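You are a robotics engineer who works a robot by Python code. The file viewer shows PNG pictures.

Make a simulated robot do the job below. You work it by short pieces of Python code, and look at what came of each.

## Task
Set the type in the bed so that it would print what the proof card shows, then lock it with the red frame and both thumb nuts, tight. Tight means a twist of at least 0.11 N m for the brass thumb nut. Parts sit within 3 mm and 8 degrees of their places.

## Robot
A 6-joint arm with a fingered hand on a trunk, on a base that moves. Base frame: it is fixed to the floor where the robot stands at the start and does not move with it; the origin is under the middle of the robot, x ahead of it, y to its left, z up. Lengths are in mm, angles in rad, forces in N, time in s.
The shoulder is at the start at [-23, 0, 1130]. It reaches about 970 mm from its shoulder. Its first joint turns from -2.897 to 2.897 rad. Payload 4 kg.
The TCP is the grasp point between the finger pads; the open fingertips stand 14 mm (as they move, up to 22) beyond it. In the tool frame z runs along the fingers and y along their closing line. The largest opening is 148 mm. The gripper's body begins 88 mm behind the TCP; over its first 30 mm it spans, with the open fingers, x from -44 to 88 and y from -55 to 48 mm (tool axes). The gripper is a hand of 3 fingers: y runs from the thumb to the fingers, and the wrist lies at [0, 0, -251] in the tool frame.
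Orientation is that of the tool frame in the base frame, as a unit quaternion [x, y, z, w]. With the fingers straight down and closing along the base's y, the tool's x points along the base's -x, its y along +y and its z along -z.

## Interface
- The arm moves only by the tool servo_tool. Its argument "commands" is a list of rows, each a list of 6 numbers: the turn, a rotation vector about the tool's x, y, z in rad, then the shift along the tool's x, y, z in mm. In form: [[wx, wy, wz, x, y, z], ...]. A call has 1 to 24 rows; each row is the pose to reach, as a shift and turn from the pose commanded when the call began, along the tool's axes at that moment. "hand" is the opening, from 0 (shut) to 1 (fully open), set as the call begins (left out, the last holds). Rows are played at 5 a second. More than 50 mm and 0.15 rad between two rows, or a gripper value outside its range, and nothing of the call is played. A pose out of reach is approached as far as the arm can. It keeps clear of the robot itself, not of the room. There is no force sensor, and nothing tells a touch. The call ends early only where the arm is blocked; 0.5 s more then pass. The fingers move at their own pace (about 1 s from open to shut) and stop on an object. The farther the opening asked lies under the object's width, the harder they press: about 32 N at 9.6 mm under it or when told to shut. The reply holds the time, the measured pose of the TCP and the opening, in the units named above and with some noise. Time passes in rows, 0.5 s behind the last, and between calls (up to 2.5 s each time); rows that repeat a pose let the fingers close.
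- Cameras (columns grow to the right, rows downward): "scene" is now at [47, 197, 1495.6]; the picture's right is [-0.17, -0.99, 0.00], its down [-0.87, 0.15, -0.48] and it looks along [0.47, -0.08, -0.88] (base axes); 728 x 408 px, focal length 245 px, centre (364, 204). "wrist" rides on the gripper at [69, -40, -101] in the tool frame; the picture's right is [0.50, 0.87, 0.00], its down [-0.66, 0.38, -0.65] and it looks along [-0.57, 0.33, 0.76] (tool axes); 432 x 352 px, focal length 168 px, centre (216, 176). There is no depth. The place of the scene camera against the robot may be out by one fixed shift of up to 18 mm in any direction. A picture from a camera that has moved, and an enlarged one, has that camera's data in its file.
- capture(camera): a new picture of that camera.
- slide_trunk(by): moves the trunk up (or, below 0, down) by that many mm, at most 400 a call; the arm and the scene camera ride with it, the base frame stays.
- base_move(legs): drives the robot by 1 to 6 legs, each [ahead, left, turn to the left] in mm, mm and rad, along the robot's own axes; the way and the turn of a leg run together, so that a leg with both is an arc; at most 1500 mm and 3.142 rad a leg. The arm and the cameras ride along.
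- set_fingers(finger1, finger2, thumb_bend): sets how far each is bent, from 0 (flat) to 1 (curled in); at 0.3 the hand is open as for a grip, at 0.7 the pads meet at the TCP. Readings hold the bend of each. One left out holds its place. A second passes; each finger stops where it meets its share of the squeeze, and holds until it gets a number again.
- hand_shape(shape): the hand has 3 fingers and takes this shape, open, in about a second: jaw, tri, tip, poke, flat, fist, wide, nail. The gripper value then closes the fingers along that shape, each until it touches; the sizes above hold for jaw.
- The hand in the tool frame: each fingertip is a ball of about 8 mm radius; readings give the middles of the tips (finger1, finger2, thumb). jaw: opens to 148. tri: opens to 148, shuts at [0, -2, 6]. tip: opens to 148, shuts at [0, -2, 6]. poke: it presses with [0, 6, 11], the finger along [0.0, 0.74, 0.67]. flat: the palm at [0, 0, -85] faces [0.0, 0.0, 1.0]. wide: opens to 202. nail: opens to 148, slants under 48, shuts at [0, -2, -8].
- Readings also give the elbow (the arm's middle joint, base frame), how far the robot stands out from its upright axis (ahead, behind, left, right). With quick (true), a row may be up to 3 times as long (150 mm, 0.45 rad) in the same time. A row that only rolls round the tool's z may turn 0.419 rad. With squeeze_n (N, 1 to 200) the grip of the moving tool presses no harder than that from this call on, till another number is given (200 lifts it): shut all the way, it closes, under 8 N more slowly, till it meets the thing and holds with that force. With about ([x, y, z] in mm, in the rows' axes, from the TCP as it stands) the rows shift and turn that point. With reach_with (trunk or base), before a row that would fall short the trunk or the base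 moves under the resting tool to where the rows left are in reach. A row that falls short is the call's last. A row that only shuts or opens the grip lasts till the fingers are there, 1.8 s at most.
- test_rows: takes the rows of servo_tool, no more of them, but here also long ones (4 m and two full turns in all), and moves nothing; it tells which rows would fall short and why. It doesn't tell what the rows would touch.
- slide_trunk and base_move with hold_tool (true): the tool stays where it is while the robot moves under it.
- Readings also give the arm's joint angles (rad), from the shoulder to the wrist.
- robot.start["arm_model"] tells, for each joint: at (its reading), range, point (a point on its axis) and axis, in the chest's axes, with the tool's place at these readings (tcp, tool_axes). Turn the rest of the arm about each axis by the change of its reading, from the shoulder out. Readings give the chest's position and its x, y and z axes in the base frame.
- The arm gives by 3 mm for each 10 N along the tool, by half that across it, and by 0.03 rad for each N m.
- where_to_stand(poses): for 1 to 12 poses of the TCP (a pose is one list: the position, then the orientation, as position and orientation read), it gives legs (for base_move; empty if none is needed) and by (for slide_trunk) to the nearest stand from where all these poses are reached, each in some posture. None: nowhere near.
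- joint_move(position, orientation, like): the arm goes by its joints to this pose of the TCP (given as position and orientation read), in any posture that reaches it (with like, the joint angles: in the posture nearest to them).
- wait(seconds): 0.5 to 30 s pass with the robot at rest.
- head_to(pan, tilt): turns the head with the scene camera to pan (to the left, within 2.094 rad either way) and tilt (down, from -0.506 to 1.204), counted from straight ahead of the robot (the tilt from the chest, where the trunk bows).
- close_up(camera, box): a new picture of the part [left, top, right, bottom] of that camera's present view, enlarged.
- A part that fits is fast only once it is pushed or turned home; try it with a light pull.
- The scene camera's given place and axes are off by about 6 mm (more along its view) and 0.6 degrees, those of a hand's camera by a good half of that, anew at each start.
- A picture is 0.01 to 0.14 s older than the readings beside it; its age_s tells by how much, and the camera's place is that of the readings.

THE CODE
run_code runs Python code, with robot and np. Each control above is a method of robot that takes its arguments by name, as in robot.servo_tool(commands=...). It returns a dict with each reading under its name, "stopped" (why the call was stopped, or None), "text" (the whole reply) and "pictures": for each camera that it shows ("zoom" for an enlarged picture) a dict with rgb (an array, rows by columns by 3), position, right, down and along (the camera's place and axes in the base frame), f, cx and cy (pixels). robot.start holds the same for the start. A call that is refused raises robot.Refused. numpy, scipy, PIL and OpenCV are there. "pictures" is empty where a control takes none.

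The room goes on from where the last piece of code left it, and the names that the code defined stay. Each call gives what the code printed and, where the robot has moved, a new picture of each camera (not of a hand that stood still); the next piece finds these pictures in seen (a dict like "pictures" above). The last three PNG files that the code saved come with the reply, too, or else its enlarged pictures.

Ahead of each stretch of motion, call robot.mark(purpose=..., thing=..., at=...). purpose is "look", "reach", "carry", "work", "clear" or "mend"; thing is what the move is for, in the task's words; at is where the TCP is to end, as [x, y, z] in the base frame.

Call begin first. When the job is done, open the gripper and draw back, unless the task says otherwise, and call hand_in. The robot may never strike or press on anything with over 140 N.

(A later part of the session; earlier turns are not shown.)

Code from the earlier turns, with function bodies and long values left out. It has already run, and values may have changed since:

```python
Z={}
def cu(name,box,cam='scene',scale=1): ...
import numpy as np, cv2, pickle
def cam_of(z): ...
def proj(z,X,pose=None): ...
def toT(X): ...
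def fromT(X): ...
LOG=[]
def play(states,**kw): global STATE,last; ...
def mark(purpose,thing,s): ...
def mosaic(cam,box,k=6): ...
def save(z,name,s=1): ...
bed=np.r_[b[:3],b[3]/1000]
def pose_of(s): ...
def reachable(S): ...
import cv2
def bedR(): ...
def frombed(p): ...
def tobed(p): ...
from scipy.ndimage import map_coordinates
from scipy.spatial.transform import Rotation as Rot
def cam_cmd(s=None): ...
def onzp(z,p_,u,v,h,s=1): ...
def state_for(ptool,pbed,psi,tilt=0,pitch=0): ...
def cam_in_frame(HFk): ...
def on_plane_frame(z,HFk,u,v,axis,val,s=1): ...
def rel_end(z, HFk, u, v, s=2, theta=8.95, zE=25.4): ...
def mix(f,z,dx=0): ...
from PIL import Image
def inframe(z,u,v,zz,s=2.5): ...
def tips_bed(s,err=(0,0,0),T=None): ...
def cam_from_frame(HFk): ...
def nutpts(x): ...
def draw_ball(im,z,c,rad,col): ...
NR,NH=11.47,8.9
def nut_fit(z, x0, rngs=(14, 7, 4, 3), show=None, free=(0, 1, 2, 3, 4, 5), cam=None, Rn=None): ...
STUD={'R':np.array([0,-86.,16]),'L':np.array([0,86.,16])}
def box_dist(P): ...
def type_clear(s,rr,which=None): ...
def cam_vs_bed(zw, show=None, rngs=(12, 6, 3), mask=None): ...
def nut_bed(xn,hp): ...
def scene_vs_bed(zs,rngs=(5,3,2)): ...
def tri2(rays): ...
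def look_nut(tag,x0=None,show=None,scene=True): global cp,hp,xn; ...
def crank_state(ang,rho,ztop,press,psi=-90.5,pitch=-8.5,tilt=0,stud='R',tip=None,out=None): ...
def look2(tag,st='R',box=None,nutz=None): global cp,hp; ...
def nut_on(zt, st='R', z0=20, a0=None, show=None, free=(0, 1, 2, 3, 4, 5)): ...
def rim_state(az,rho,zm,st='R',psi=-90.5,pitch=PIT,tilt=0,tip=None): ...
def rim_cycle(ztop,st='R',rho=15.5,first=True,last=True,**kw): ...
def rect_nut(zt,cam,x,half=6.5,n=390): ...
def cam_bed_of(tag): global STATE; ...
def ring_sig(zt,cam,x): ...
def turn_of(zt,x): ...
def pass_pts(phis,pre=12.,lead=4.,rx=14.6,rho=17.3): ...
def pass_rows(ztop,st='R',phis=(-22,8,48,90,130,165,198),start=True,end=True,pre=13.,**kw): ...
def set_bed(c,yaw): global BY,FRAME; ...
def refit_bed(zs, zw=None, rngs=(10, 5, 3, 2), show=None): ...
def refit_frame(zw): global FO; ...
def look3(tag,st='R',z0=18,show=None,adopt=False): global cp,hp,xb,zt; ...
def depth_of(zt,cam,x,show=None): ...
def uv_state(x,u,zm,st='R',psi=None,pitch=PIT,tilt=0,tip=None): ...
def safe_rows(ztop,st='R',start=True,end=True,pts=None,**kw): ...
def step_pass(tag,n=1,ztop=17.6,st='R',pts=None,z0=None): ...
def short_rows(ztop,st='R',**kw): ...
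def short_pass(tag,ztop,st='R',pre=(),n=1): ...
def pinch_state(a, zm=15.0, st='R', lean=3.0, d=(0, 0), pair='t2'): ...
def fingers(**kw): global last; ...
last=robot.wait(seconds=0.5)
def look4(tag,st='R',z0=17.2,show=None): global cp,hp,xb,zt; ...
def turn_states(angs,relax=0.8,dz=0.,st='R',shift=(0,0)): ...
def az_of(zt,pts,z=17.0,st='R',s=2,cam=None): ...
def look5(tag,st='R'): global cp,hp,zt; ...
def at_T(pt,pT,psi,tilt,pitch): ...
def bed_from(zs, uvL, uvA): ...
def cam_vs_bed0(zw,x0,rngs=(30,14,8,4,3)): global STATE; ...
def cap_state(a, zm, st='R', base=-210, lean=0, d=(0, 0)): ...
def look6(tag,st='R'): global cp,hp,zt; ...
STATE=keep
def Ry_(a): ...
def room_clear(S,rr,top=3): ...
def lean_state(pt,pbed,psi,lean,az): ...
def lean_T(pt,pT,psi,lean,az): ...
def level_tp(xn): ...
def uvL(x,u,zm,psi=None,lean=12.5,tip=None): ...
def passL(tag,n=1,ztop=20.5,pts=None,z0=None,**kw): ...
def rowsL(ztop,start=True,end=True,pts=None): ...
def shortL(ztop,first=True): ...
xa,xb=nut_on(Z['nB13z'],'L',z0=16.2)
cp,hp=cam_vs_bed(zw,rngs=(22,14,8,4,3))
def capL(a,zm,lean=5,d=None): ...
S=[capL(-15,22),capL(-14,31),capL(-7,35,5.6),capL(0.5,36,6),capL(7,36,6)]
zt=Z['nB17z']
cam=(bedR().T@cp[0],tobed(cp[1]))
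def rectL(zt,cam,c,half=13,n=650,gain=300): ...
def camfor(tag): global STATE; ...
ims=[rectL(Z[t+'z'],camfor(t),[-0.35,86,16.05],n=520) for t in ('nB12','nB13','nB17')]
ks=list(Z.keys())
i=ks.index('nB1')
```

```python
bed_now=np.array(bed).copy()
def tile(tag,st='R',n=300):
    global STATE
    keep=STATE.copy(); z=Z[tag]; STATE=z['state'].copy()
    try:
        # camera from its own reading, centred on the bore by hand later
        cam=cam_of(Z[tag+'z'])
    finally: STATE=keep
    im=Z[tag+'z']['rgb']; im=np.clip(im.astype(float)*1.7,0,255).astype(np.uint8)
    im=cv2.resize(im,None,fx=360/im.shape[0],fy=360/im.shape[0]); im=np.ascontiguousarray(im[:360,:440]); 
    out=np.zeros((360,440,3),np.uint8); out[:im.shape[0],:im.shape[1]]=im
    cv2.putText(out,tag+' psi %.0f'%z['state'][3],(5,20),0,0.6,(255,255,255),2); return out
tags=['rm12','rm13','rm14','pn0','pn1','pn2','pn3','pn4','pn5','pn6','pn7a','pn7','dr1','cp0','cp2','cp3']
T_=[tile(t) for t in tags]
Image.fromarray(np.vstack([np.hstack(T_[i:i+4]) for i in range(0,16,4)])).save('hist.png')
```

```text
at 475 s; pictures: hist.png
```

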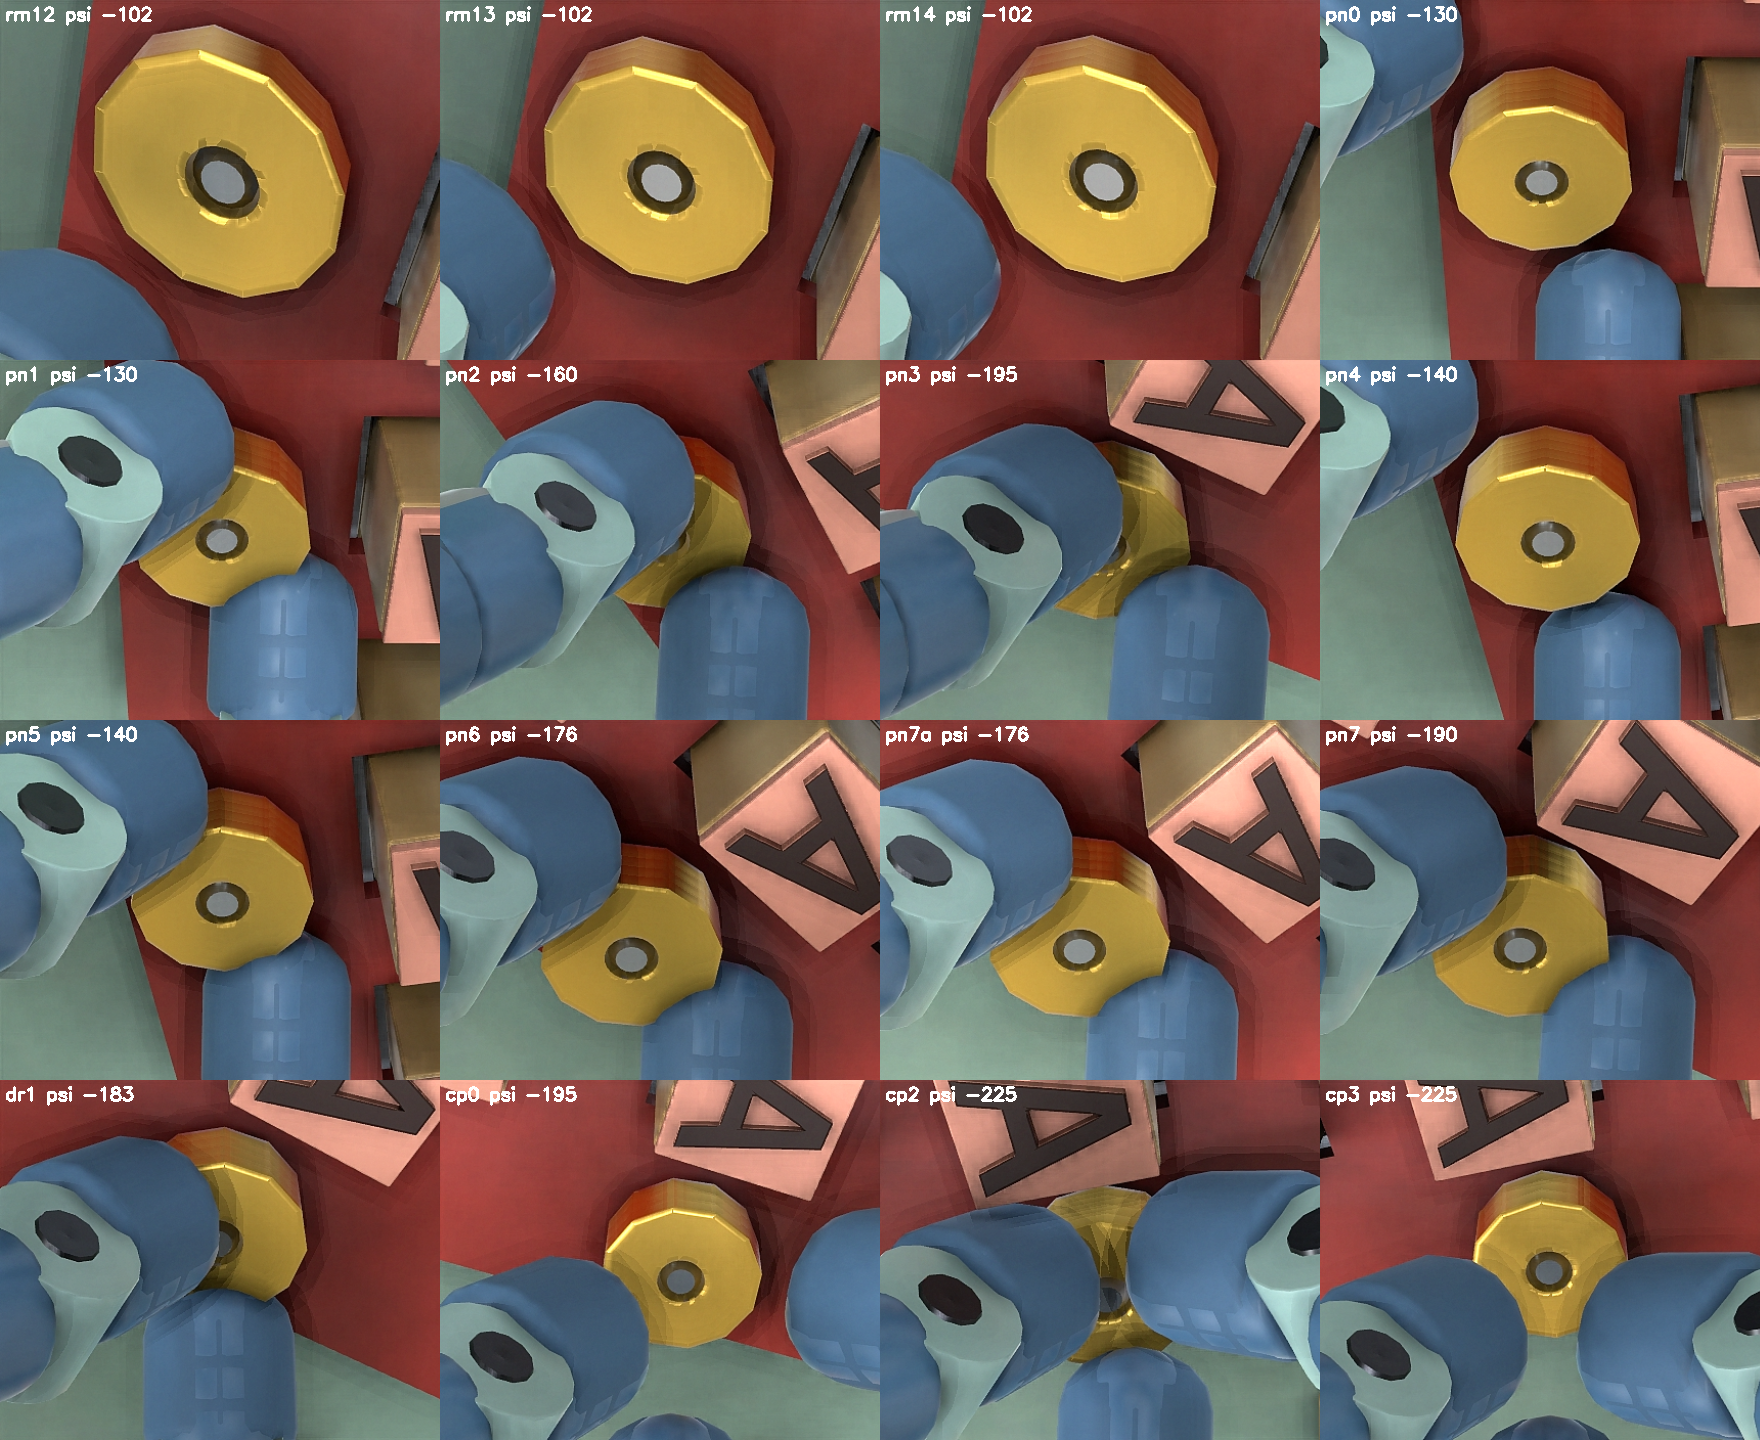

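```python
def poseof(tag,e=(0,0,0)):
    global STATE
    keep=STATE.copy(); STATE=Z[tag]['state'].copy(); s=STATE.copy()
    try: c,h=cam_vs_bed0(Z[tag],np.array(e,float))
    finally: STATE=keep
    Rc,pc=pose_of(s); print(tag,'give',np.round((h[1]-pc)@bedR(),2),'rot',np.round(np.degrees(Rot.from_matrix(h[0]@Rc.T).as_rotvec())@bedR(),3), 'reading rot',np.round(np.degrees(Rot.from_matrix(cam_of(Z[tag])[0]@(cam_cmd(s)[0]).T).as_rotvec())@bedR(),2))
    return c,h
for t,e in (('cp0',(0,0,0)),('cp1',(1,-1,9)),('cp2',(0,0,13.5)),('cp3',(0,0,0)),('nB13',(0,0,0)),('nB14',(0,0,0)),('nB15',(0,0,0)),('nB16',(-1,-1,11)),('nB17',(0,0,0))): poseof(t,e)
for s,r in LOG[-6:]:
    o=Rot.from_quat(r['orientation']).as_matrix(); print(np.round(s,1).tolist(),'rot',np.round(np.degrees(Rot.from_matrix(o@pose_of(s)[0].T).as_rotvec()),2),r['joint angles'])
```

```text
hand err (bed) [ 1.33 -0.11  0.28] rot [0.11 0.21 0.24] 232 87 e 1.00 0.06
cp0 give [ 1.33 -0.11  0.28] rot [0.11 0.21 0.24] reading rot [ 0.33 -0.32 -0.27]
 hand err (bed) [ 1.41 -0.08 -0.7 ] rot [-0.23 -0.27  0.22] 251 53 e 0.89 0.15
cp1 give [ 2.46 -1.03  8.3 ] rot [-0.23 -0.27  0.22] reading rot [ 0.03 -0.75 -0.15]
 hand err (bed) [ 2.18 -0.61 -0.45] rot [-0.62 -0.45  0.52] 215 47 e 0.69 0.11
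cp2 give [ 2.18 -0.61 13.05] rot [-0.62 -0.45  0.53] reading rot [-0.48 -1.04  0.12]
 hand err (bed) [ 2.22 -0.24  1.64] rot [-0.31  0.03  0.25] 225 75 e 0.67 0.07
cp3 give [ 2.22 -0.24  1.64] rot [-0.31  0.03  0.25] reading rot [-0.24 -0.59 -0.16]
 hand err (bed) [-0.15 -0.43  0.42] rot [-0.07  0.21  0.22] 206 62 e 1.07 0.10
nB13 give [-0.15 -0.43  0.42] rot [-0.07  0.21  0.22] reading rot [-0.17  0.48 -0.04]
 hand err (bed) [-0.16 -0.43  0.41] rot [-0.08  0.21  0.22] 203 63 e 1.08 0.11
nB14 give [-0.16 -0.43  0.41] rot [-0.08  0.21  0.22] reading rot [-0.17  0.48 -0.04]
 hand err (bed) [-0.07  0.05  0.45] rot [0.01 0.16 0.22] 211 63 e 1.17 0.13
nB15 give [-0.07  0.05  0.45] rot [0.01 0.15 0.22] reading rot [-0.08  0.36 -0.  ]
 hand err (bed) [-0.13 -0.19  0.29] rot [-0.43 -0.14  0.25] 255 42 e 1.35 0.35
nB16 give [-1.08 -1.24 11.29] rot [-0.43 -0.14  0.25] reading rot [-0.36  0.14 -0.03]
 hand err (bed) [-0.13  0.13  0.42] rot [-0.1   0.26  0.22] 204 66 e 0.96 0.16
nB17 give [-0.13  0.13  0.42] rot [-0.1   0.26  0.22] reading rot [-0.15  0.48  0.02]
[393.5, -89.1, 869.5, -35.1, 10.8, 6.2] rot [-0.34 -0.26  0.04] [-0.241, 0.485, 0.0, 2.121, -0.578, 0.475, -2.098]
[407.8, -61.1, 869.2, -30.1, 1.8, 0.9] rot [-0.03 -0.31 -0.08] [-0.202, 0.489, 0.0, 2.077, -0.14, 0.449, -2.632]
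[413.2, -31.8, 860.2, -26.1, -5.5, -2.3] rot [-0.06 -0.17  0.15] [-0.192, 0.518, 0.0, 2.049, 0.173, 0.463, -2.995]
[412.8, -31.3, 853.7, -26.1, -4.6, -2.0] rot [0.08 0.   0.12] [-0.201, 0.536, 0.0, 2.054, 0.15, 0.438, -2.967]
[412.4, -31.1, 838.2, -48.1, -3.5, -3.5] rot [-0.19 -0.42  0.2 ] [-0.202, 0.546, 0.0, 2.056, 0.136, 0.421, -2.569]
[412.4, -31.2, 861.2, -26.1, -5.5, -2.3] rot [-0.13  0.08  0.08] [-0.192, 0.518, 0.0, 2.056, 0.183, 0.459, -3.002]
at 475 s; pictures: none, as the robot has not moved
```

```python
for t in ['rm13','rm14','pn0','pn1','pn2','pn3','pn4','pn5','pn6','pn7a','pn7','dr1','cp0','cp1','cp2','cp3','nB12','nB13','nB15','nB16','nB17']:
    s=Z[t]['state']; c=cam_of(Z[t]); C=cam_cmd(s); Rc,pc=pose_of(s)
    dR=c[0]@C[0].T; w=np.degrees(Rot.from_matrix(dR).as_rotvec())
    tcp=c[1]-dR@(C[1]-pc)
    print(t,'psi %.0f'%s[3],'rot T',np.round(toT(w),2),'give T',np.round(toT(tcp-pc),1))
# nut angle in the right nut's pictures, from the readings' camera
def rect0(tag,n=330,half=13):
    z=Z[tag+'z']; c=cam_of(z); img=z['rgb'].astype(float)
    m=(img[...,2]>0.85*img[...,0])&(img[...,2]<1.2*img[...,0])&(img[...,0]>60)&(img[...,1]>0.9*img[...,0])&(img[...,1]<1.1*img[...,0])
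    k,lab,st_,cen=cv2.connectedComponentsWithStats(cv2.erode(m.astype(np.uint8),np.ones((5,5))))
    return k,st_,cen
for t in ('rm14','pn0','pn4'): print(t,rect0(t)[1:])
```

```text
rm13 psi -102 rot T [ 0.59  0.34 -0.11] give T [-3.5 -2.6  4.6]
rm14 psi -102 rot T [ 0.52  0.27 -0.05] give T [-3.8 -1.1  4.9]
pn0 psi -130 rot T [ 0.5  -0.1  -0.34] give T [-2.2  1.6  5.8]
pn1 psi -130 rot T [ 0.43 -0.53 -0.47] give T [-2.8 -1.3  8.3]
pn2 psi -160 rot T [ 0.2  -0.03 -0.03] give T [-1.5  1.2 15.1]
pn3 psi -195 rot T [ 0.31 -0.05  0.03] give T [-2.5 -0.7 14.3]
pn4 psi -140 rot T [ 0.56 -0.03 -0.26] give T [-2.5  1.9  6.9]
pn5 psi -140 rot T [ 0.39 -0.44 -0.38] give T [-3.   1.2  8.3]
pn6 psi -176 rot T [ 0.24 -0.15 -0.15] give T [-0.8  3.5  8. ]
pn7a psi -176 rot T [-0.05 -0.47 -0.08] give T [-1.   2.3  8.9]
pn7 psi -190 rot T [ 0.28 -0.69 -0.45] give T [-1.   2.1  9.9]
dr1 psi -183 rot T [ 0.8   0.9  -0.74] give T [-8.7  7.5 14. ]
cp0 psi -195 rot T [ 0.31 -0.34 -0.27] give T [0.1 2.5 4.3]
cp1 psi -195 rot T [-0.01 -0.75 -0.15] give T [ 1.6  0.7 12.3]
cp2 psi -225 rot T [-0.53 -1.01  0.12] give T [ 2.7  1.4 17.8]
cp3 psi -225 rot T [-0.27 -0.58 -0.16] give T [2.8 2.  7.2]
nB12 psi -35 rot T [-0.34  0.24 -0.26] give T [-3.8 -1.1  7.1]
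nB13 psi -26 rot T [-0.14  0.49 -0.04] give T [-0.7 -3.4  5.2]
nB15 psi -26 rot T [-0.06  0.36 -0.  ] give T [-0.3 -2.6  6.2]
nB16 psi -48 rot T [-0.36  0.15 -0.03] give T [-3.3 -3.5 16.5]
nB17 psi -26 rot T [-0.12  0.49  0.02] give T [-0.2 -2.9  5.9]
rm14 (array([[     0,      0,    432,    352, 151248],
       [   201,    162,     35,     32,    816]], dtype=int32), array([[215.49, 175.49],
       [218.16, 177.41]]))
pn0 (array([[     0,      0,    432,    352, 151675],
       [   215,    160,      1,      1,      1],
       [   204,    169,     26,     20,    388]], dtype=int32), array([[215.5 , 175.49],
       [215.  , 160.  ],
       [216.3 , 178.15]]))
pn4 (array([[     0,      0,    432,    352, 151664],
       [   219,    161,      1,      2,      2],
       [   210,    169,     26,     21,    395],
       [   397,    344,      1,      2,      2],
       [   398,    351,      1,      1,      1]], dtype=int32), array([[215.48, 175.49],
       [219.  , 161.5 ],
       [222.52, 179.1 ],
       [397.  , 344.5 ],
       [398.  , 351.  ]]))
at 475 s; pictures: none, as the robot has not moved
```

```python
from scipy.ndimage import map_coordinates
def disc_px(z):
    img=z['rgb'].astype(float)
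    m=(img[...,2]>0.85*img[...,0])&(img[...,2]<1.2*img[...,0])&(img[...,0]>50)&(img[...,1]>0.9*img[...,0])&(img[...,1]<1.12*img[...,0])
    k,lab,st_,cen=cv2.connectedComponentsWithStats(cv2.erode(m.astype(np.uint8),np.ones((5,5))))
    j=[i for i in range(1,k) if st_[i,4]>150 and st_[i,2]<60 and st_[i,3]<60]
    return cen[j[0]]+0.5 if j else None
def topview(tag,c=None,n=390,half=13,zz=835.7+6):
    z=Z[tag+'z']; cam=cam_of(z); uv=disc_px(z)
    if c is None:
        d=cam[0]@np.array([(uv[0]-z['cx'])/z['f'],(uv[1]-z['cy'])/z['f'],1]); c=cam[1]+d*(zz-cam[1][2])/d[2]
    g=np.linspace(half,-half,n); X,Y=np.meshgrid(g,g,indexing='ij')
    P=c+fromT(np.c_[X.ravel(),Y.ravel(),np.zeros(X.size)]); q=proj(z,P,cam)
    im=map_coordinates(z['rgb'][...,0].astype(float),[q[:,1]-.5,q[:,0]-.5],order=3).reshape(n,n)
    m=np.percentile(im,75); im=np.clip((im/m-1)*300+150,0,255).astype(np.uint8)
    cv2.putText(im,tag,(5,20),0,0.7,255,2); return im,c
T_=[];cl_=None
for t in ['rm11','rm12','rm13','rm14','pn0','pn1','pn2','pn3','pn4','pn6','pn7','cp0']:
    try: im,c=topview(t,c=(cl_ if t in('pn2','pn3') else None)); cl_=c
    except Exception as e: print(t,e); im=np.zeros((390,390),np.uint8)
    T_.append(im)
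Image.fromarray(np.vstack([np.hstack(T_[i:i+4]) for i in range(0,12,4)])).save('hist.png')
```

```text
at 475 s; pictures: hist.png
```

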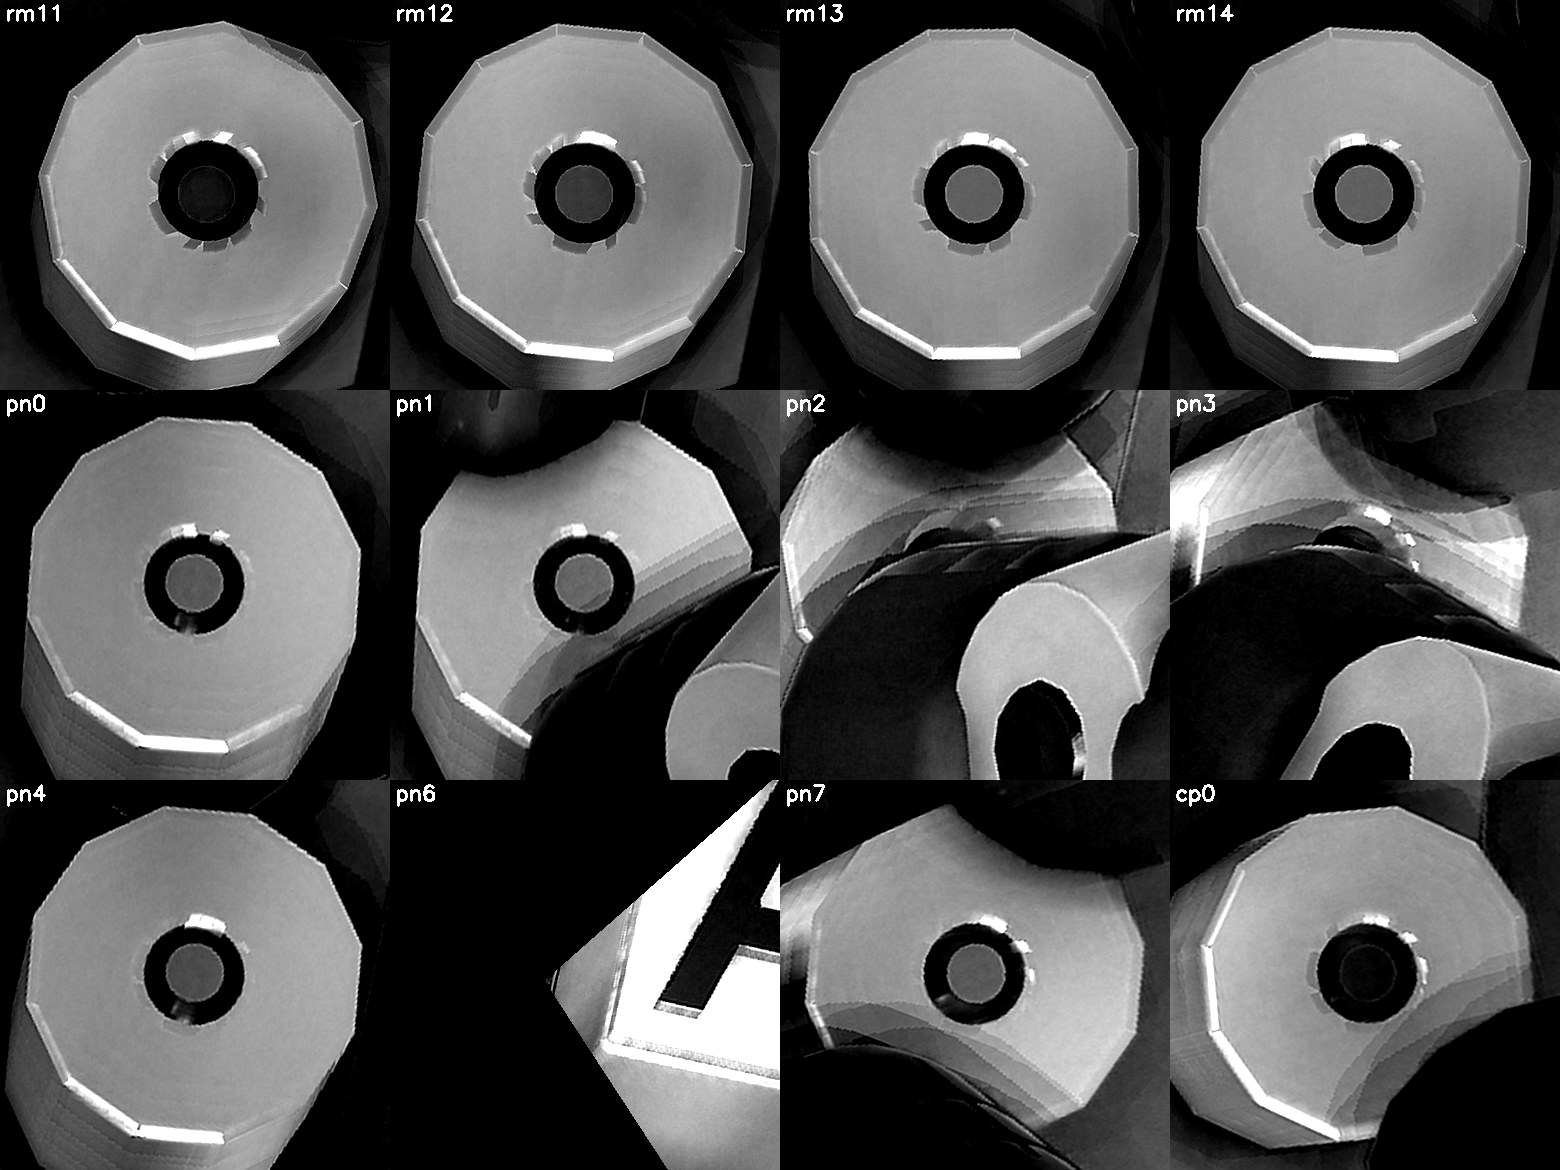

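```python
for i in range(139,156):
    s,r=LOG[i]; o=Rot.from_quat(r['orientation']).as_matrix(); Rc,pc=pose_of(s)
    w=Rot.from_matrix(Rc.T@o).as_rotvec()
    print(i,np.round(s,1).tolist(),r['clock'],r['bend'],r['fingertips'][2],'give tool',np.round(Rc.T@(np.array(r['position'])-pc),1),'rot tool deg',np.round(np.degrees(w),2))
for t in ['rm1','rm2','rm3','rm4','rm5','rm6','rm7','rm8','rm9','rm10','rm11','rm12','rm13','rm14']:
    if t not in Z: continue
    s=Z[t]['state']; c=cam_of(Z[t]); C=cam_cmd(s); Rc,pc=pose_of(s); dR=c[0]@C[0].T
    print(t,np.round(s[:4],1),'rot tool',np.round(np.degrees(Rc.T@Rot.from_matrix(dR).as_rotvec()),2))
ims=[cv2.resize(Z[t+'s']['rgb'],None,fx=0.8,fy=0.8) for t in ('rm5','rm6','rm7','rm8','rm9','rm10')]
Image.fromarray(np.vstack([np.hstack(ims[:3]),np.hstack(ims[3:])])).save('hist.png')
```

```text
139 [410.3, -208.5, 868.1, -90.5, 0.0, 0.0] 345.4 [0.63, 0.63, 0.63] [-0.1, -21.0, 6.0] give tool [ 0.3 -1.4 -0.1] rot tool deg [-0.23 -0.04  0.1 ]
140 [412.3, -139.4, 862.2, -90.5, 0.0, -8.5] 347.2 [0.34, 0.34, 0.35] [0.3, -76.0, 6.6] give tool [ 0.7  0.3 -3. ] rot tool deg [ 0.45  0.19 -0.4 ]
141 [412.5, -139.1, 861.4, -90.5, 0.0, -8.5] 350.9 [0.34, 0.34, 0.35] [0.3, -67.9, 7.9] give tool [-1.2  1.7 -5. ] rot tool deg [ 1.   -0.29 -0.55]
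142 [394.1, -126.1, 873.8, -90.5, 0.0, -12.5] 354.0 [0.34, 0.34, 0.35] [0.7, -74.0, 6.0] give tool [ 0.6  1.2 -1.4] rot tool deg [-0.06 -0.14  0.08]
143 [432.5, -125.7, 873.8, -90.5, 0.0, -12.5] 354.8 [0.34, 0.34, 0.35] [-0.2, -74.6, 6.4] give tool [ 1.5  1.  -0.3] rot tool deg [-0.08 -0.04  0.21]
144 [416.3, -148.4, 857.6, -90.5, 0.0, -12.5] 356.2 [0.34, 0.34, 0.34] [0.0, -79.1, 5.4] give tool [0.  0.5 1.4] rot tool deg [ 0.06 -0.1  -0.14]
145 [431.5, -131.0, 873.1, -90.5, 0.0, -12.5] 358.1 [0.34, 0.34, 0.35] [0.3, -74.9, 5.6] give tool [ 0.1 -2.2 -0.8] rot tool deg [0.02 0.1  0.11]
146 [431.5, -131.0, 871.5, -90.5, 0.0, -12.5] 362.9 [0.34, 0.34, 0.35] [0.3, -74.9, 5.6] give tool [ 0.7 -1.5  0.3] rot tool deg [ 0.04 -0.01  0.1 ]
147 [431.5, -129.5, 870.7, -90.5, 0.0, -12.5] 367.7 [0.34, 0.34, 0.34] [0.1, -74.3, 6.2] give tool [ 1.2 -1.3 -0.3] rot tool deg [ 0.02  0.11 -0.  ]
148 [403.5, -140.4, 855.6, -100.7, 0.0, -12.5] 368.9 [0.34, 0.34, 0.34] [0.1, -75.2, 6.5] give tool [-1.6 -0.6 -0.6] rot tool deg [-0.16 -0.05 -0.14]
149 [391.1, -132.3, 855.6, -100.7, 0.0, -12.5] 370.0 [0.34, 0.34, 0.33] [0.1, -83.2, 3.8] give tool [-1.9 -3.5 -0.8] rot tool deg [ 0.2  -0.21 -0.5 ]
150 [407.2, -141.0, 870.9, -100.7, 0.0, -12.5] 373.7 [0.34, 0.34, 0.35] [-0.3, -73.1, 5.2] give tool [-1.2  1.1  0.6] rot tool deg [-0.06  0.06  0.02]
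151 [410.3, -127.0, 870.7, -101.8, 0.0, -12.5] 376.6 [0.34, 0.34, 0.35] [0.0, -74.6, 6.0] give tool [ 1.6 -0.4 -0.8] rot tool deg [-0.16  0.05  0.08]
152 [410.3, -127.0, 870.2, -101.8, 0.0, -12.5] 379.3 [0.34, 0.34, 0.35] [0.1, -73.8, 6.3] give tool [0.8 0.8 1.1] rot tool deg [-0.16  0.05  0.08]
153 [410.3, -127.0, 869.9, -101.8, 0.0, -12.5] 382.0 [0.34, 0.34, 0.35] [0.6, -74.8, 5.6] give tool [-0.3 -2.6 -0.7] rot tool deg [-0.16  0.05  0.08]
154 [403.6, -134.7, 869.6, -101.8, 0.0, -12.5] 384.2 [0.34, 0.34, 0.35] [-0.7, -73.5, 5.4] give tool [ 1.3 -2.4  1. ] rot tool deg [-0.16  0.05  0.08]
155 [403.6, -134.7, 869.4, -101.8, 0.0, -12.5] 386.2 [0.34, 0.34, 0.35] [0.0, -74.9, 5.8] give tool [ 1.4 -1.8  0.1] rot tool deg [-0.16  0.05  0.08]
rm1 [ 394.1 -126.1  873.8  -90.5] rot tool [-0.32  0.3   0.2 ]
rm2 [ 432.5 -125.7  873.8  -90.5] rot tool [-0.43  0.38  0.24]
rm3 [ 416.3 -148.4  857.6  -90.5] rot tool [-0.41  0.27 -0.08]
rm4 [ 431.5 -131.   873.1  -90.5] rot tool [-0.33  0.43  0.2 ]
rm5 [ 431.5 -131.   871.5  -90.5] rot tool [-0.43  0.39  0.34]
rm6 [ 431.5 -129.5  870.7  -90.5] rot tool [-0.36  0.46  0.26]
rm7 [ 403.5 -140.4  855.6 -100.7] rot tool [-0.4   0.25  0.12]
rm8 [ 391.1 -132.3  855.6 -100.7] rot tool [-0.2  -0.01 -0.25]
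rm9 [ 407.2 -141.   870.9 -100.7] rot tool [-0.4   0.41  0.27]
rm10 [ 410.3 -127.   870.7 -101.8] rot tool [-0.37  0.41  0.28]
rm11 [ 410.3 -127.   870.2 -101.8] rot tool [-0.51  0.41  0.23]
rm12 [ 410.3 -127.   869.9 -101.8] rot tool [-0.47  0.46  0.19]
rm13 [ 403.6 -134.7  869.6 -101.8] rot tool [-0.51  0.42  0.2 ]
rm14 [ 403.6 -134.7  869.4 -101.8] rot tool [-0.45  0.35  0.13]
at 475 s; pictures: hist.png
```

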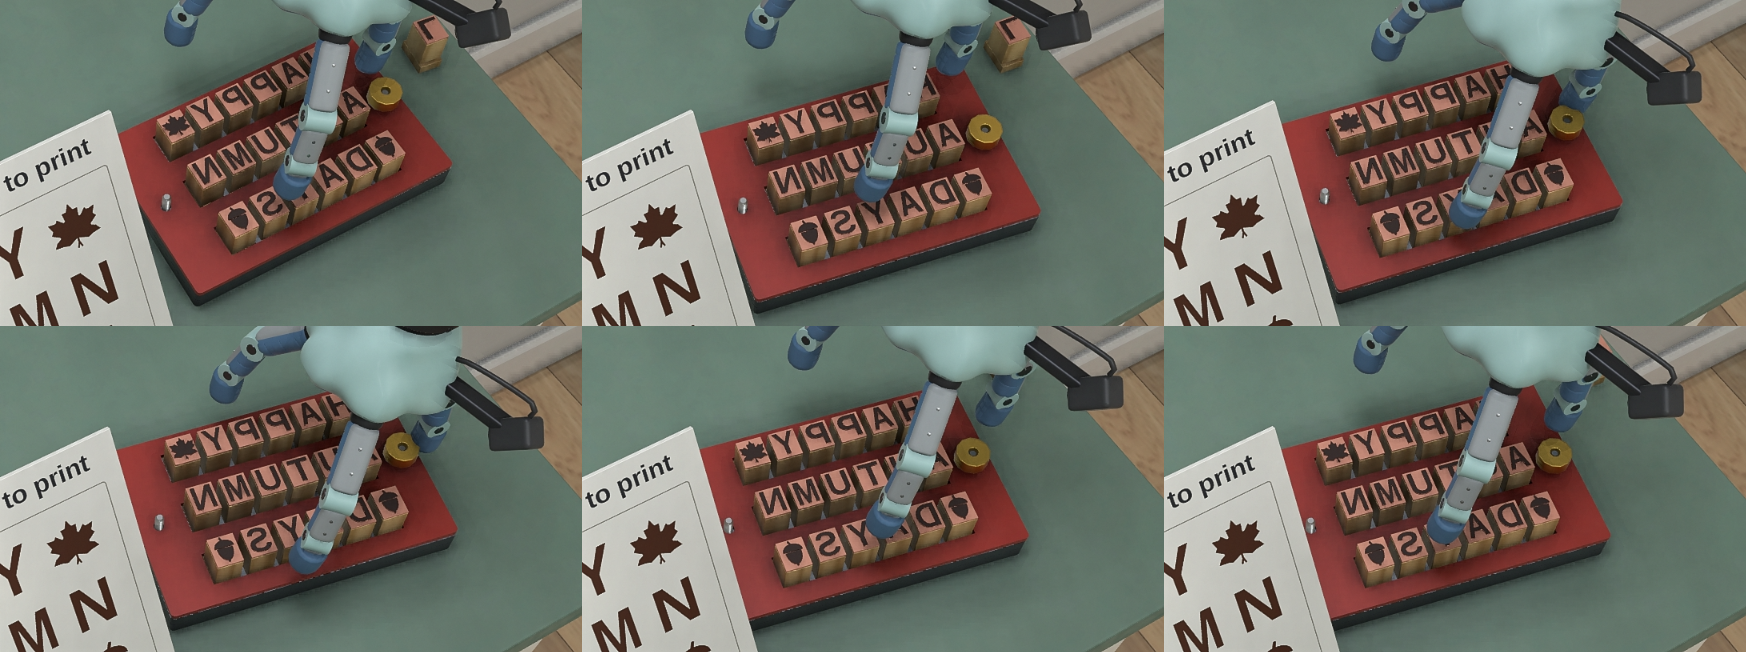

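```python
c,h=poseof('nB16',(-1,-1,11)); cam=(bedR().T@c[0],tobed(c[1])); z=Z['nB16z']
k=4; im=np.ascontiguousarray(cv2.resize(np.clip(z['rgb'].astype(float)*2.2,0,255).astype(np.uint8),None,fx=k,fy=k,interpolation=cv2.INTER_CUBIC))
raw=im.copy()
for a0,col in ((26.5,(255,255,0)),(5,(0,255,255))):
    an=np.radians(a0+30*np.arange(13))
    for zz in (16.05,16.05-8.9):
        q=proj(z,np.c_[-0.35+NR*np.cos(an),86+NR*np.sin(an),np.full(13,zz)],cam)
        for p in q: cv2.circle(im,tuple(int(v) for v in p*k),4,col,-1)
Image.fromarray(im[300:1300,400:1350]).save('ov.png')
save(Z['nB16'],'w16')
```

```text
hand err (bed) [-0.13 -0.19  0.29] rot [-0.43 -0.14  0.25] 255 42 e 1.35 0.35
nB16 give [-1.08 -1.24 11.29] rot [-0.43 -0.14  0.25] reading rot [-0.36  0.14 -0.03]
at 475 s; pictures: ov.png, w16.png
```

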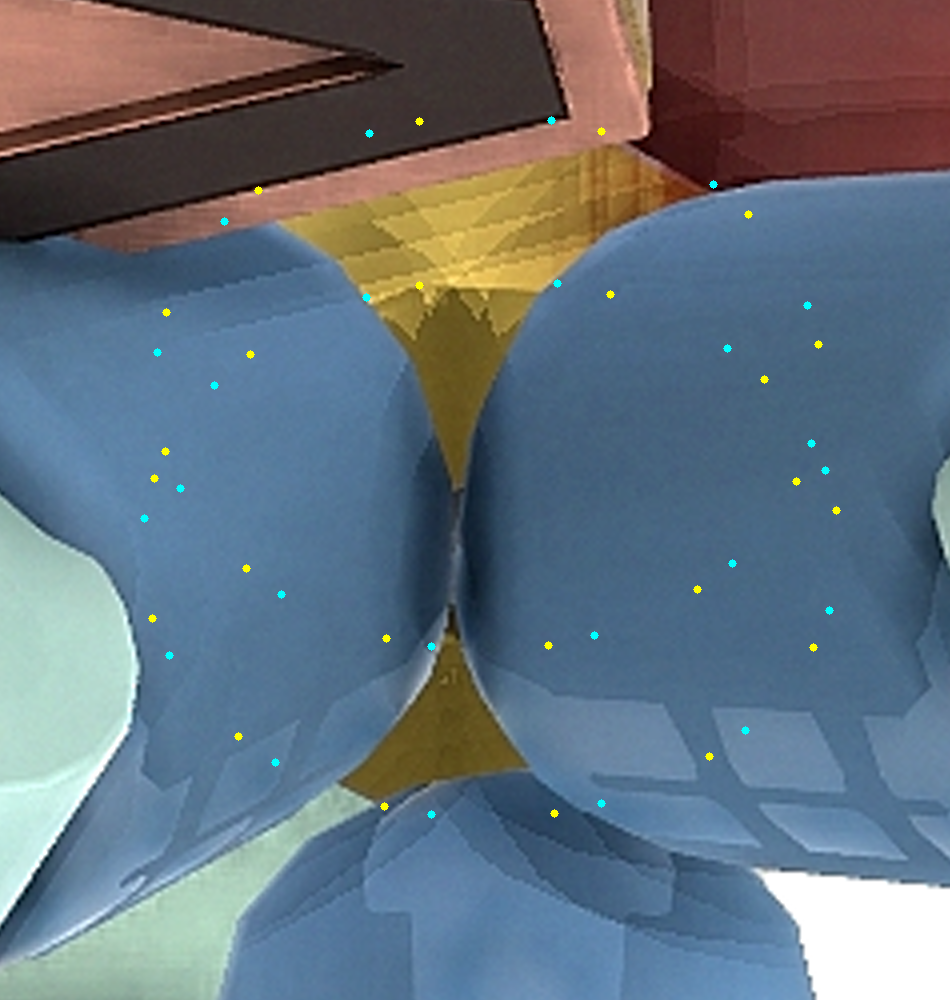

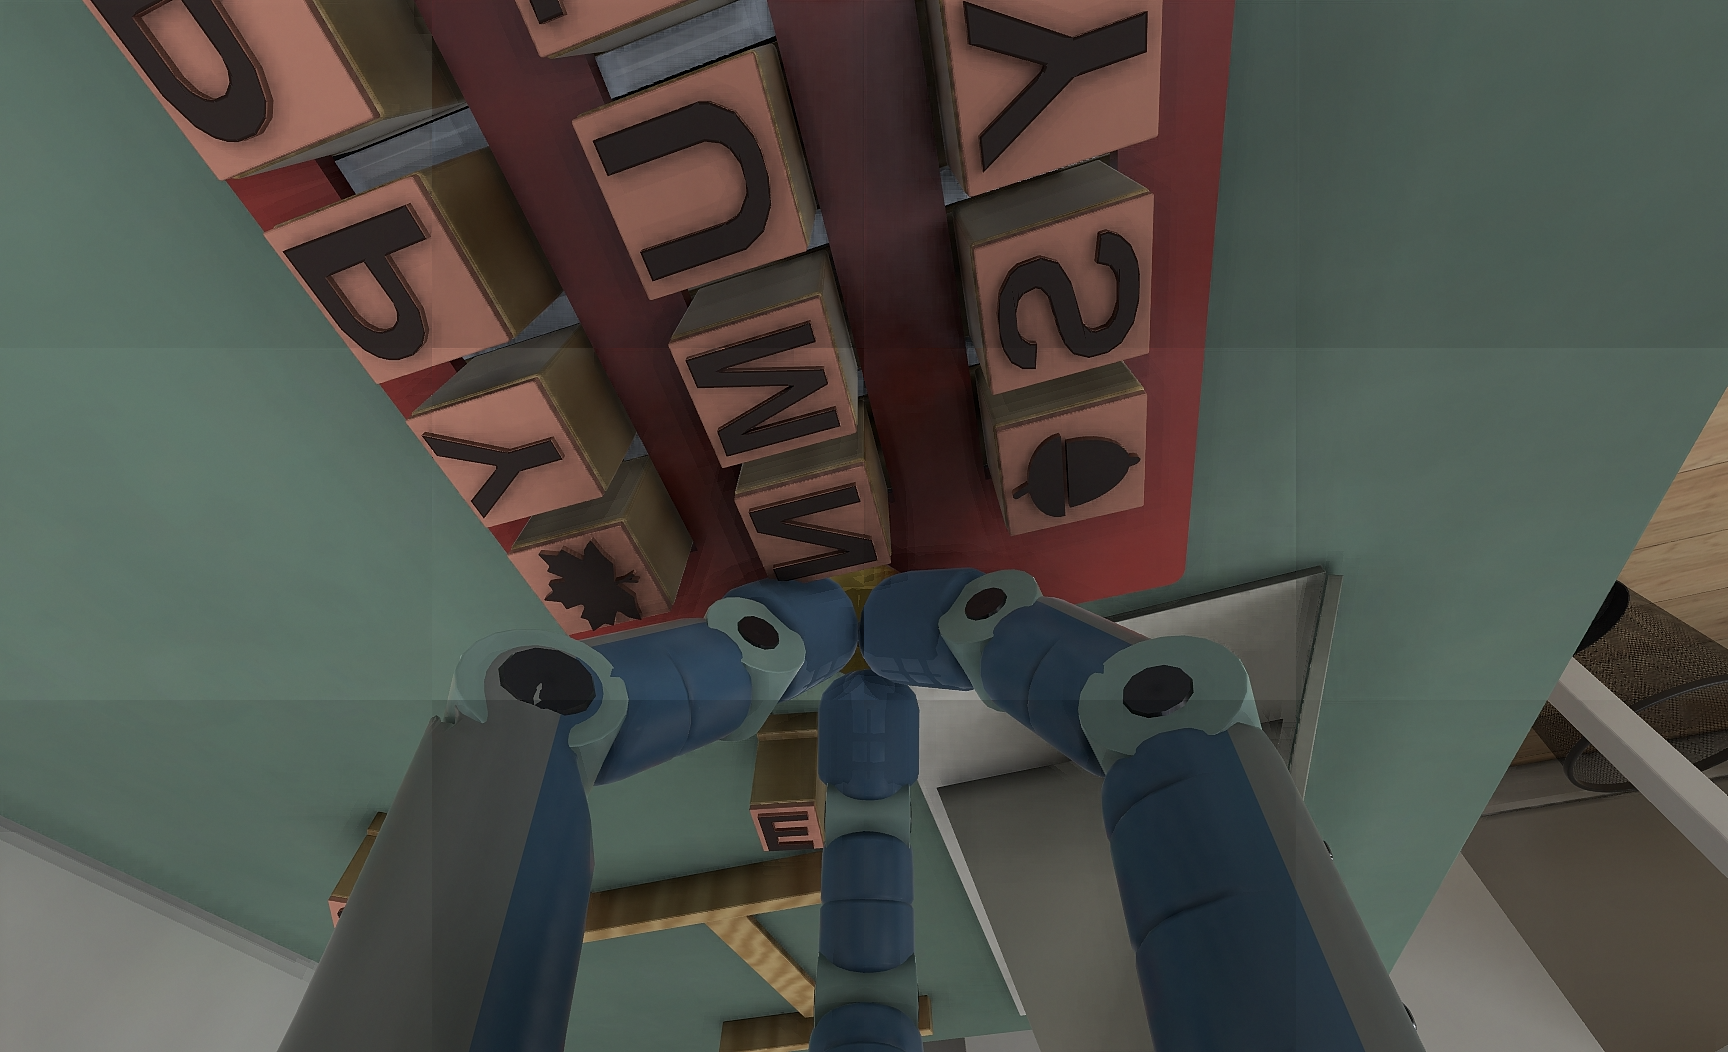

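```python
s0=STATE.copy()
midp=cap_state(3,45,'L',-30,0,d=(-1,-22))
T1=[s0+(midp-s0)*f+[0,0,dz,0,0,0] for f,dz in ((0.4,2),(1,0))]
ERRL=[-0.6,0.3,0.6]
h1=uvL(7,23,30); h2=uvL(6,22.5,15)
T2=[midp+(h1-midp)*f+[0,0,dz,0,0,0] for f,dz in ((0.3,3),(0.7,4),(1,1))]+[(h1+h2)/2,h2]
for s in T1+T2: print(np.round(s,1),[room_clear([s],(r,r,r),1)[0][0] for r in (75,50,30,12.5)],[round(float(type_clear(s,(r,r,r))[0].min()),1) for r in (75,50,30,12.5)])
print(reachable(T1+T2))
for x,u in ((5,10),(-4,9),(-14,8),(-18,7)): s=uvL(x,u,14.8); print(np.round(type_clear(s,(75,83,75))[0],1),np.round(type_clear(s,(75,83,75))[1],1))
```

```text
[411.5 -40.1 866.8 -27.7  -3.3  -1.4] [9.4, 9.4, 9.4, 9.4] [8.3, 4.6, 5.8, 6.5]
[410.2 -53.4 870.2 -30.1   0.    0. ] [13.6, 15.0, 16.2, 16.2] [14.7, 9.9, 10.0, 9.9]
[407.2 -61.1 873.4 -31.6   3.2   1.9] [14.7, 16.3, 17.3, 17.3] [18.3, 14.7, 14.1, 12.4]
[403.2 -71.5 874.6 -33.6   7.6   4.4] [18.7, 19.2, 19.2, 19.2] [20.9, 18.1, 11.6, 12.3]
[400.2 -79.2 871.7 -35.1  10.8   6.2] [21.1, 21.1, 21.1, 21.1] [19.9, 12.7, 4.9, 8.6]
[400.7 -79.5 863.2 -35.1  10.8   6.2] [22.1, 22.1, 22.1, 22.1] [11.6, 8.5, -3.6, 0.1]
[401.2 -79.7 855.7 -35.1  10.8   6.2] [23.4, 23.4, 23.4, 23.4] [4.4, 1.0, -9.6, -7.4]
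every row is in reach
[18.3 29.7  4.6] [24.8 -0.9 24.9]
[10.8 28.7  9.9] [24.8 -0.9 24.9]
[ 4.6 27.9 18.1] [24.8 -0.9 24.9]
[ 3.5 27.6 21.7] [24.8 -0.9 24.9]
at 475 s; pictures: scene, wrist
```

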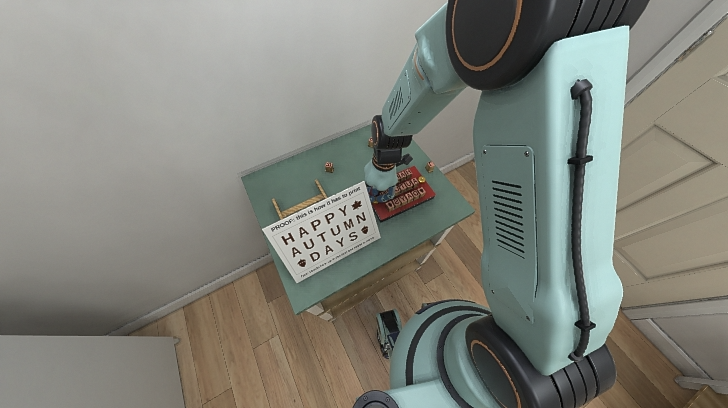

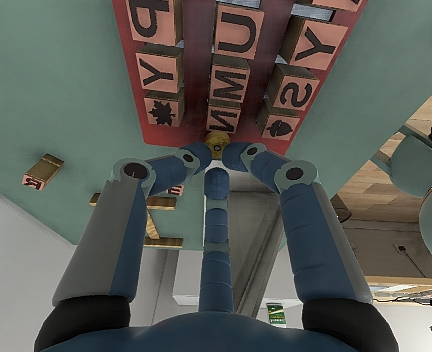

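```python
mark('reach','second brass thumb nut',h2)
play(T1); play(T2[:3],hand=0.66,squeeze_n=24)
print(last['fingertips'])
assert min(np.hypot(t[0],t[1]) for t in last['fingertips'])>70
play([uvL(6.5,22.5,21),uvL(6,21,14.6),uvL(5.5,15,14.3),uvL(5,10.5,14.3)])
def gauge(tag,z0=16.2):
    global cp,hp,zt,xb
    zs=cu(tag+'s',[362,160,442,228],'scene',2)
    Rc,pc=pose_of(STATE); o=Rot.from_quat(last['orientation']).as_matrix()
    print(' reading: give bed',np.round((np.array(last['position'])-pc)@bedR(),1),'rot bed',np.round(np.degrees(Rot.from_matrix(o@Rc.T).as_rotvec())@bedR(),2))
    zw=mosaic('wrist',[0,0,432,264],4); Z[tag]=zw; cp,hp=cam_vs_bed0(zw,toT(np.array(last['position'])-pc))
    print(' vision: give',np.round((hp[1]-pc)@bedR(),2),'rot',np.round(np.degrees(Rot.from_matrix(hp[0]@Rc.T).as_rotvec())@bedR(),2),' camera reading rot',np.round(np.degrees(Rot.from_matrix(cam_of(zw)[0]@cam_cmd()[0].T).as_rotvec())@bedR(),2))
    t=np.array(last['fingertips'][1]); print(' f2 radial %.1f lateral %.1f z %.1f'%(t[:2]@[-0.866,0.5],t[:2]@[-0.5,-0.866],t[2]),'rel. stud',np.round(tobed(hp[1]+hp[0]@t)-np.r_[STUD['L'][:2],0],1))
    c=proj(zw,frombed(np.r_[STUD['L'][:2],17])[None],cp)[0]
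    u=(c[0]-zw['cx'])/zw['f']*168+216; v=(c[1]-zw['cy'])/zw['f']*168+176
    zt=mosaic('wrist',[u-35,v-24,u+35,v+32],6); Z[tag+'z']=zt
    xa,xb=nut_on(zt,'L',z0=z0,free=(0,1,5)); turn_of(zt,xb)
    cam=(bedR().T@cp[0],tobed(cp[1]))
    a=cv2.resize(zt['rgb'],None,fx=520/zt['rgb'].shape[0],fy=520/zt['rgb'].shape[0]); b=np.repeat(rectL(zt,cam,xb[:3],n=520)[...,None],3,2)
    Image.fromarray(np.hstack([a[:520],b])).save(tag+'z.png')
gauge('nB18')
```

```text
[[64.0, 37.2, 5.9], [-64.2, 37.1, 6.3], [0.5, -74.6, 6.3]]
nB18s 6.00 times; it has an f, cx and cy of its own 1472.5 136.0 264.0
 reading: give bed [0.3 2.5 0.5] rot bed [-0.01  0.13  0.17]
 hand err (bed) [-0.16 -0.52  0.36] rot [-0.08  0.22  0.14] 441 124 e 0.88 0.07
 vision: give [0.1  1.97 0.86] rot [-0.08  0.22  0.14]  camera reading rot [-0.05  0.48 -0.08]
 f2 radial 79.3 lateral -1.0 z 5.3 rel. stud [-5.4 17.  13.8]
 nut [-0.25 86.   15.99  0.    0.   27.12] n 47 e 0.47
 nut [-0.34 86.01 15.99  0.    0.   26.81] n 47 e 0.28
 turn (mod 360) 215.2  corr 0.69 next 0.52
at 478 s; pictures: scene, wrist, nB18s.png, nB18z.png
```

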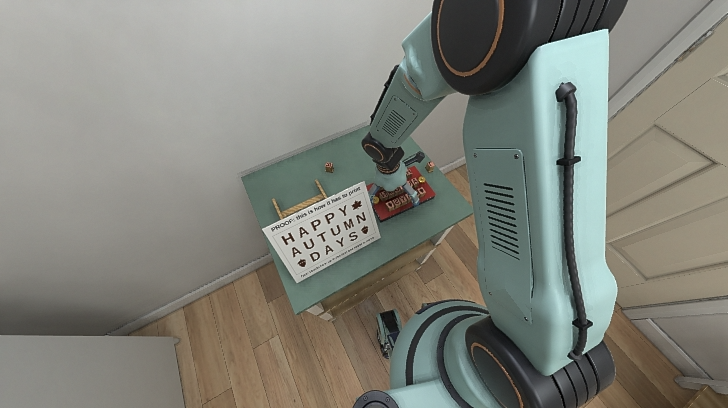

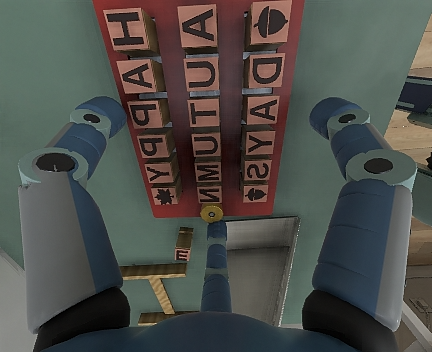

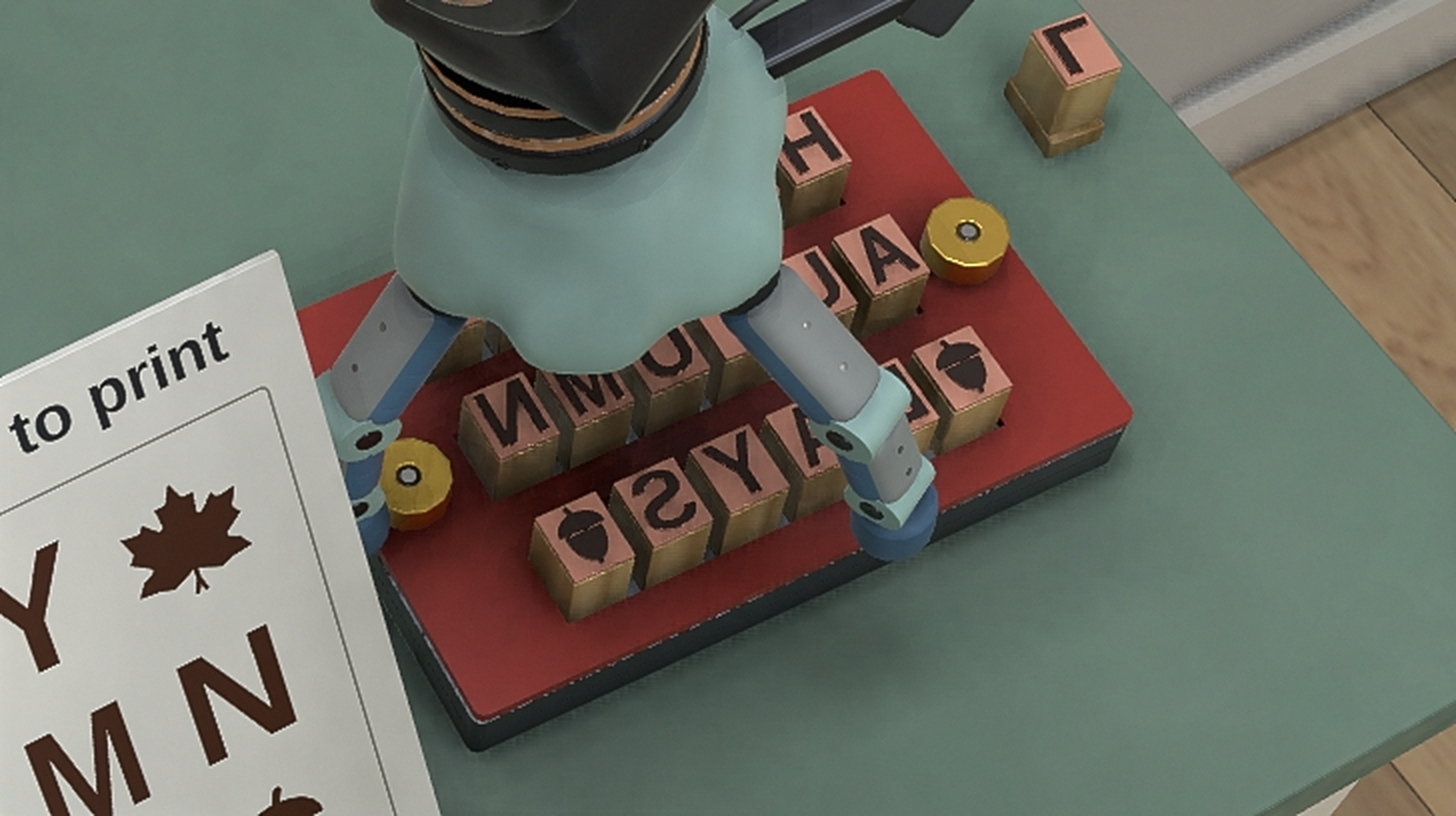

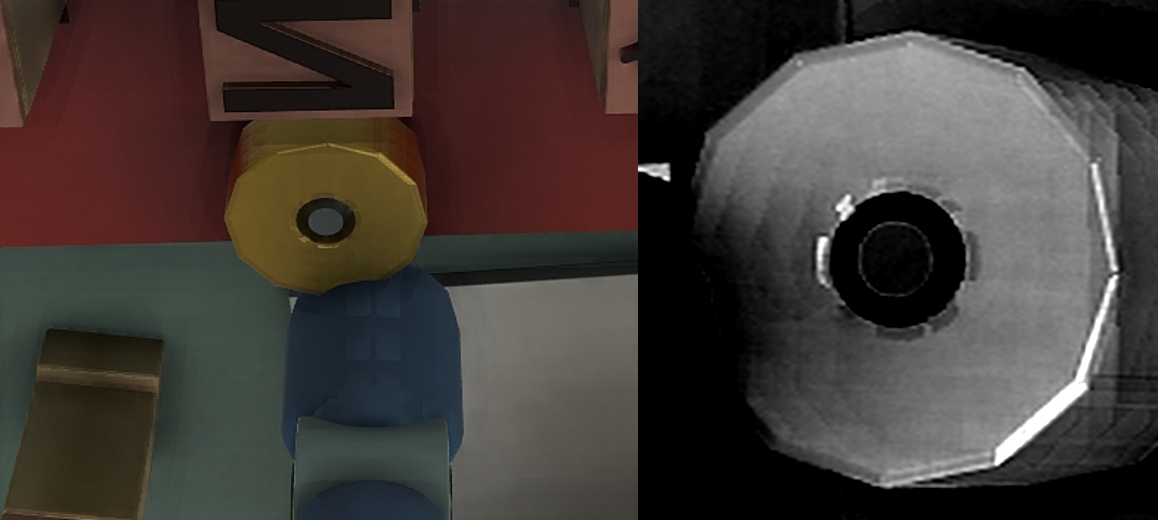

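```python
S=[uvL(x,u,14.3) for x,u in ((1.5,9.8),(-2.5,9.3),(-6.5,9),(-10,8.5))]
mark('work','second brass thumb nut',S[-1]); play(S)
gauge('nB19')
```

```text
nB19s 6.00 times; it has an f, cx and cy of its own 1472.5 136.0 264.0
 reading: give bed [ 0.7 -0.8  0.5] rot bed [0.03 0.   0.02]
 hand err (bed) [0.22 1.26 0.9 ] rot [-0.01  0.13  0.08] 434 121 e 0.78 0.08
 vision: give [0.9  0.44 1.4 ] rot [-0.01  0.13  0.08]  camera reading rot [ 0.    0.46 -0.24]
 f2 radial 67.5 lateral 7.0 z 6.6 rel. stud [18.   1.4 15.7]
 nut [-0.25 86.   15.89  0.    0.   17.77] n 53 e 0.45
 nut [-0.39 85.97 15.89  0.    0.   17.49] n 52 e 0.19
 turn (mod 360) 224.5  corr 0.63 next 0.30
at 480 s; pictures: scene, wrist, nB19s.png, nB19z.png
```

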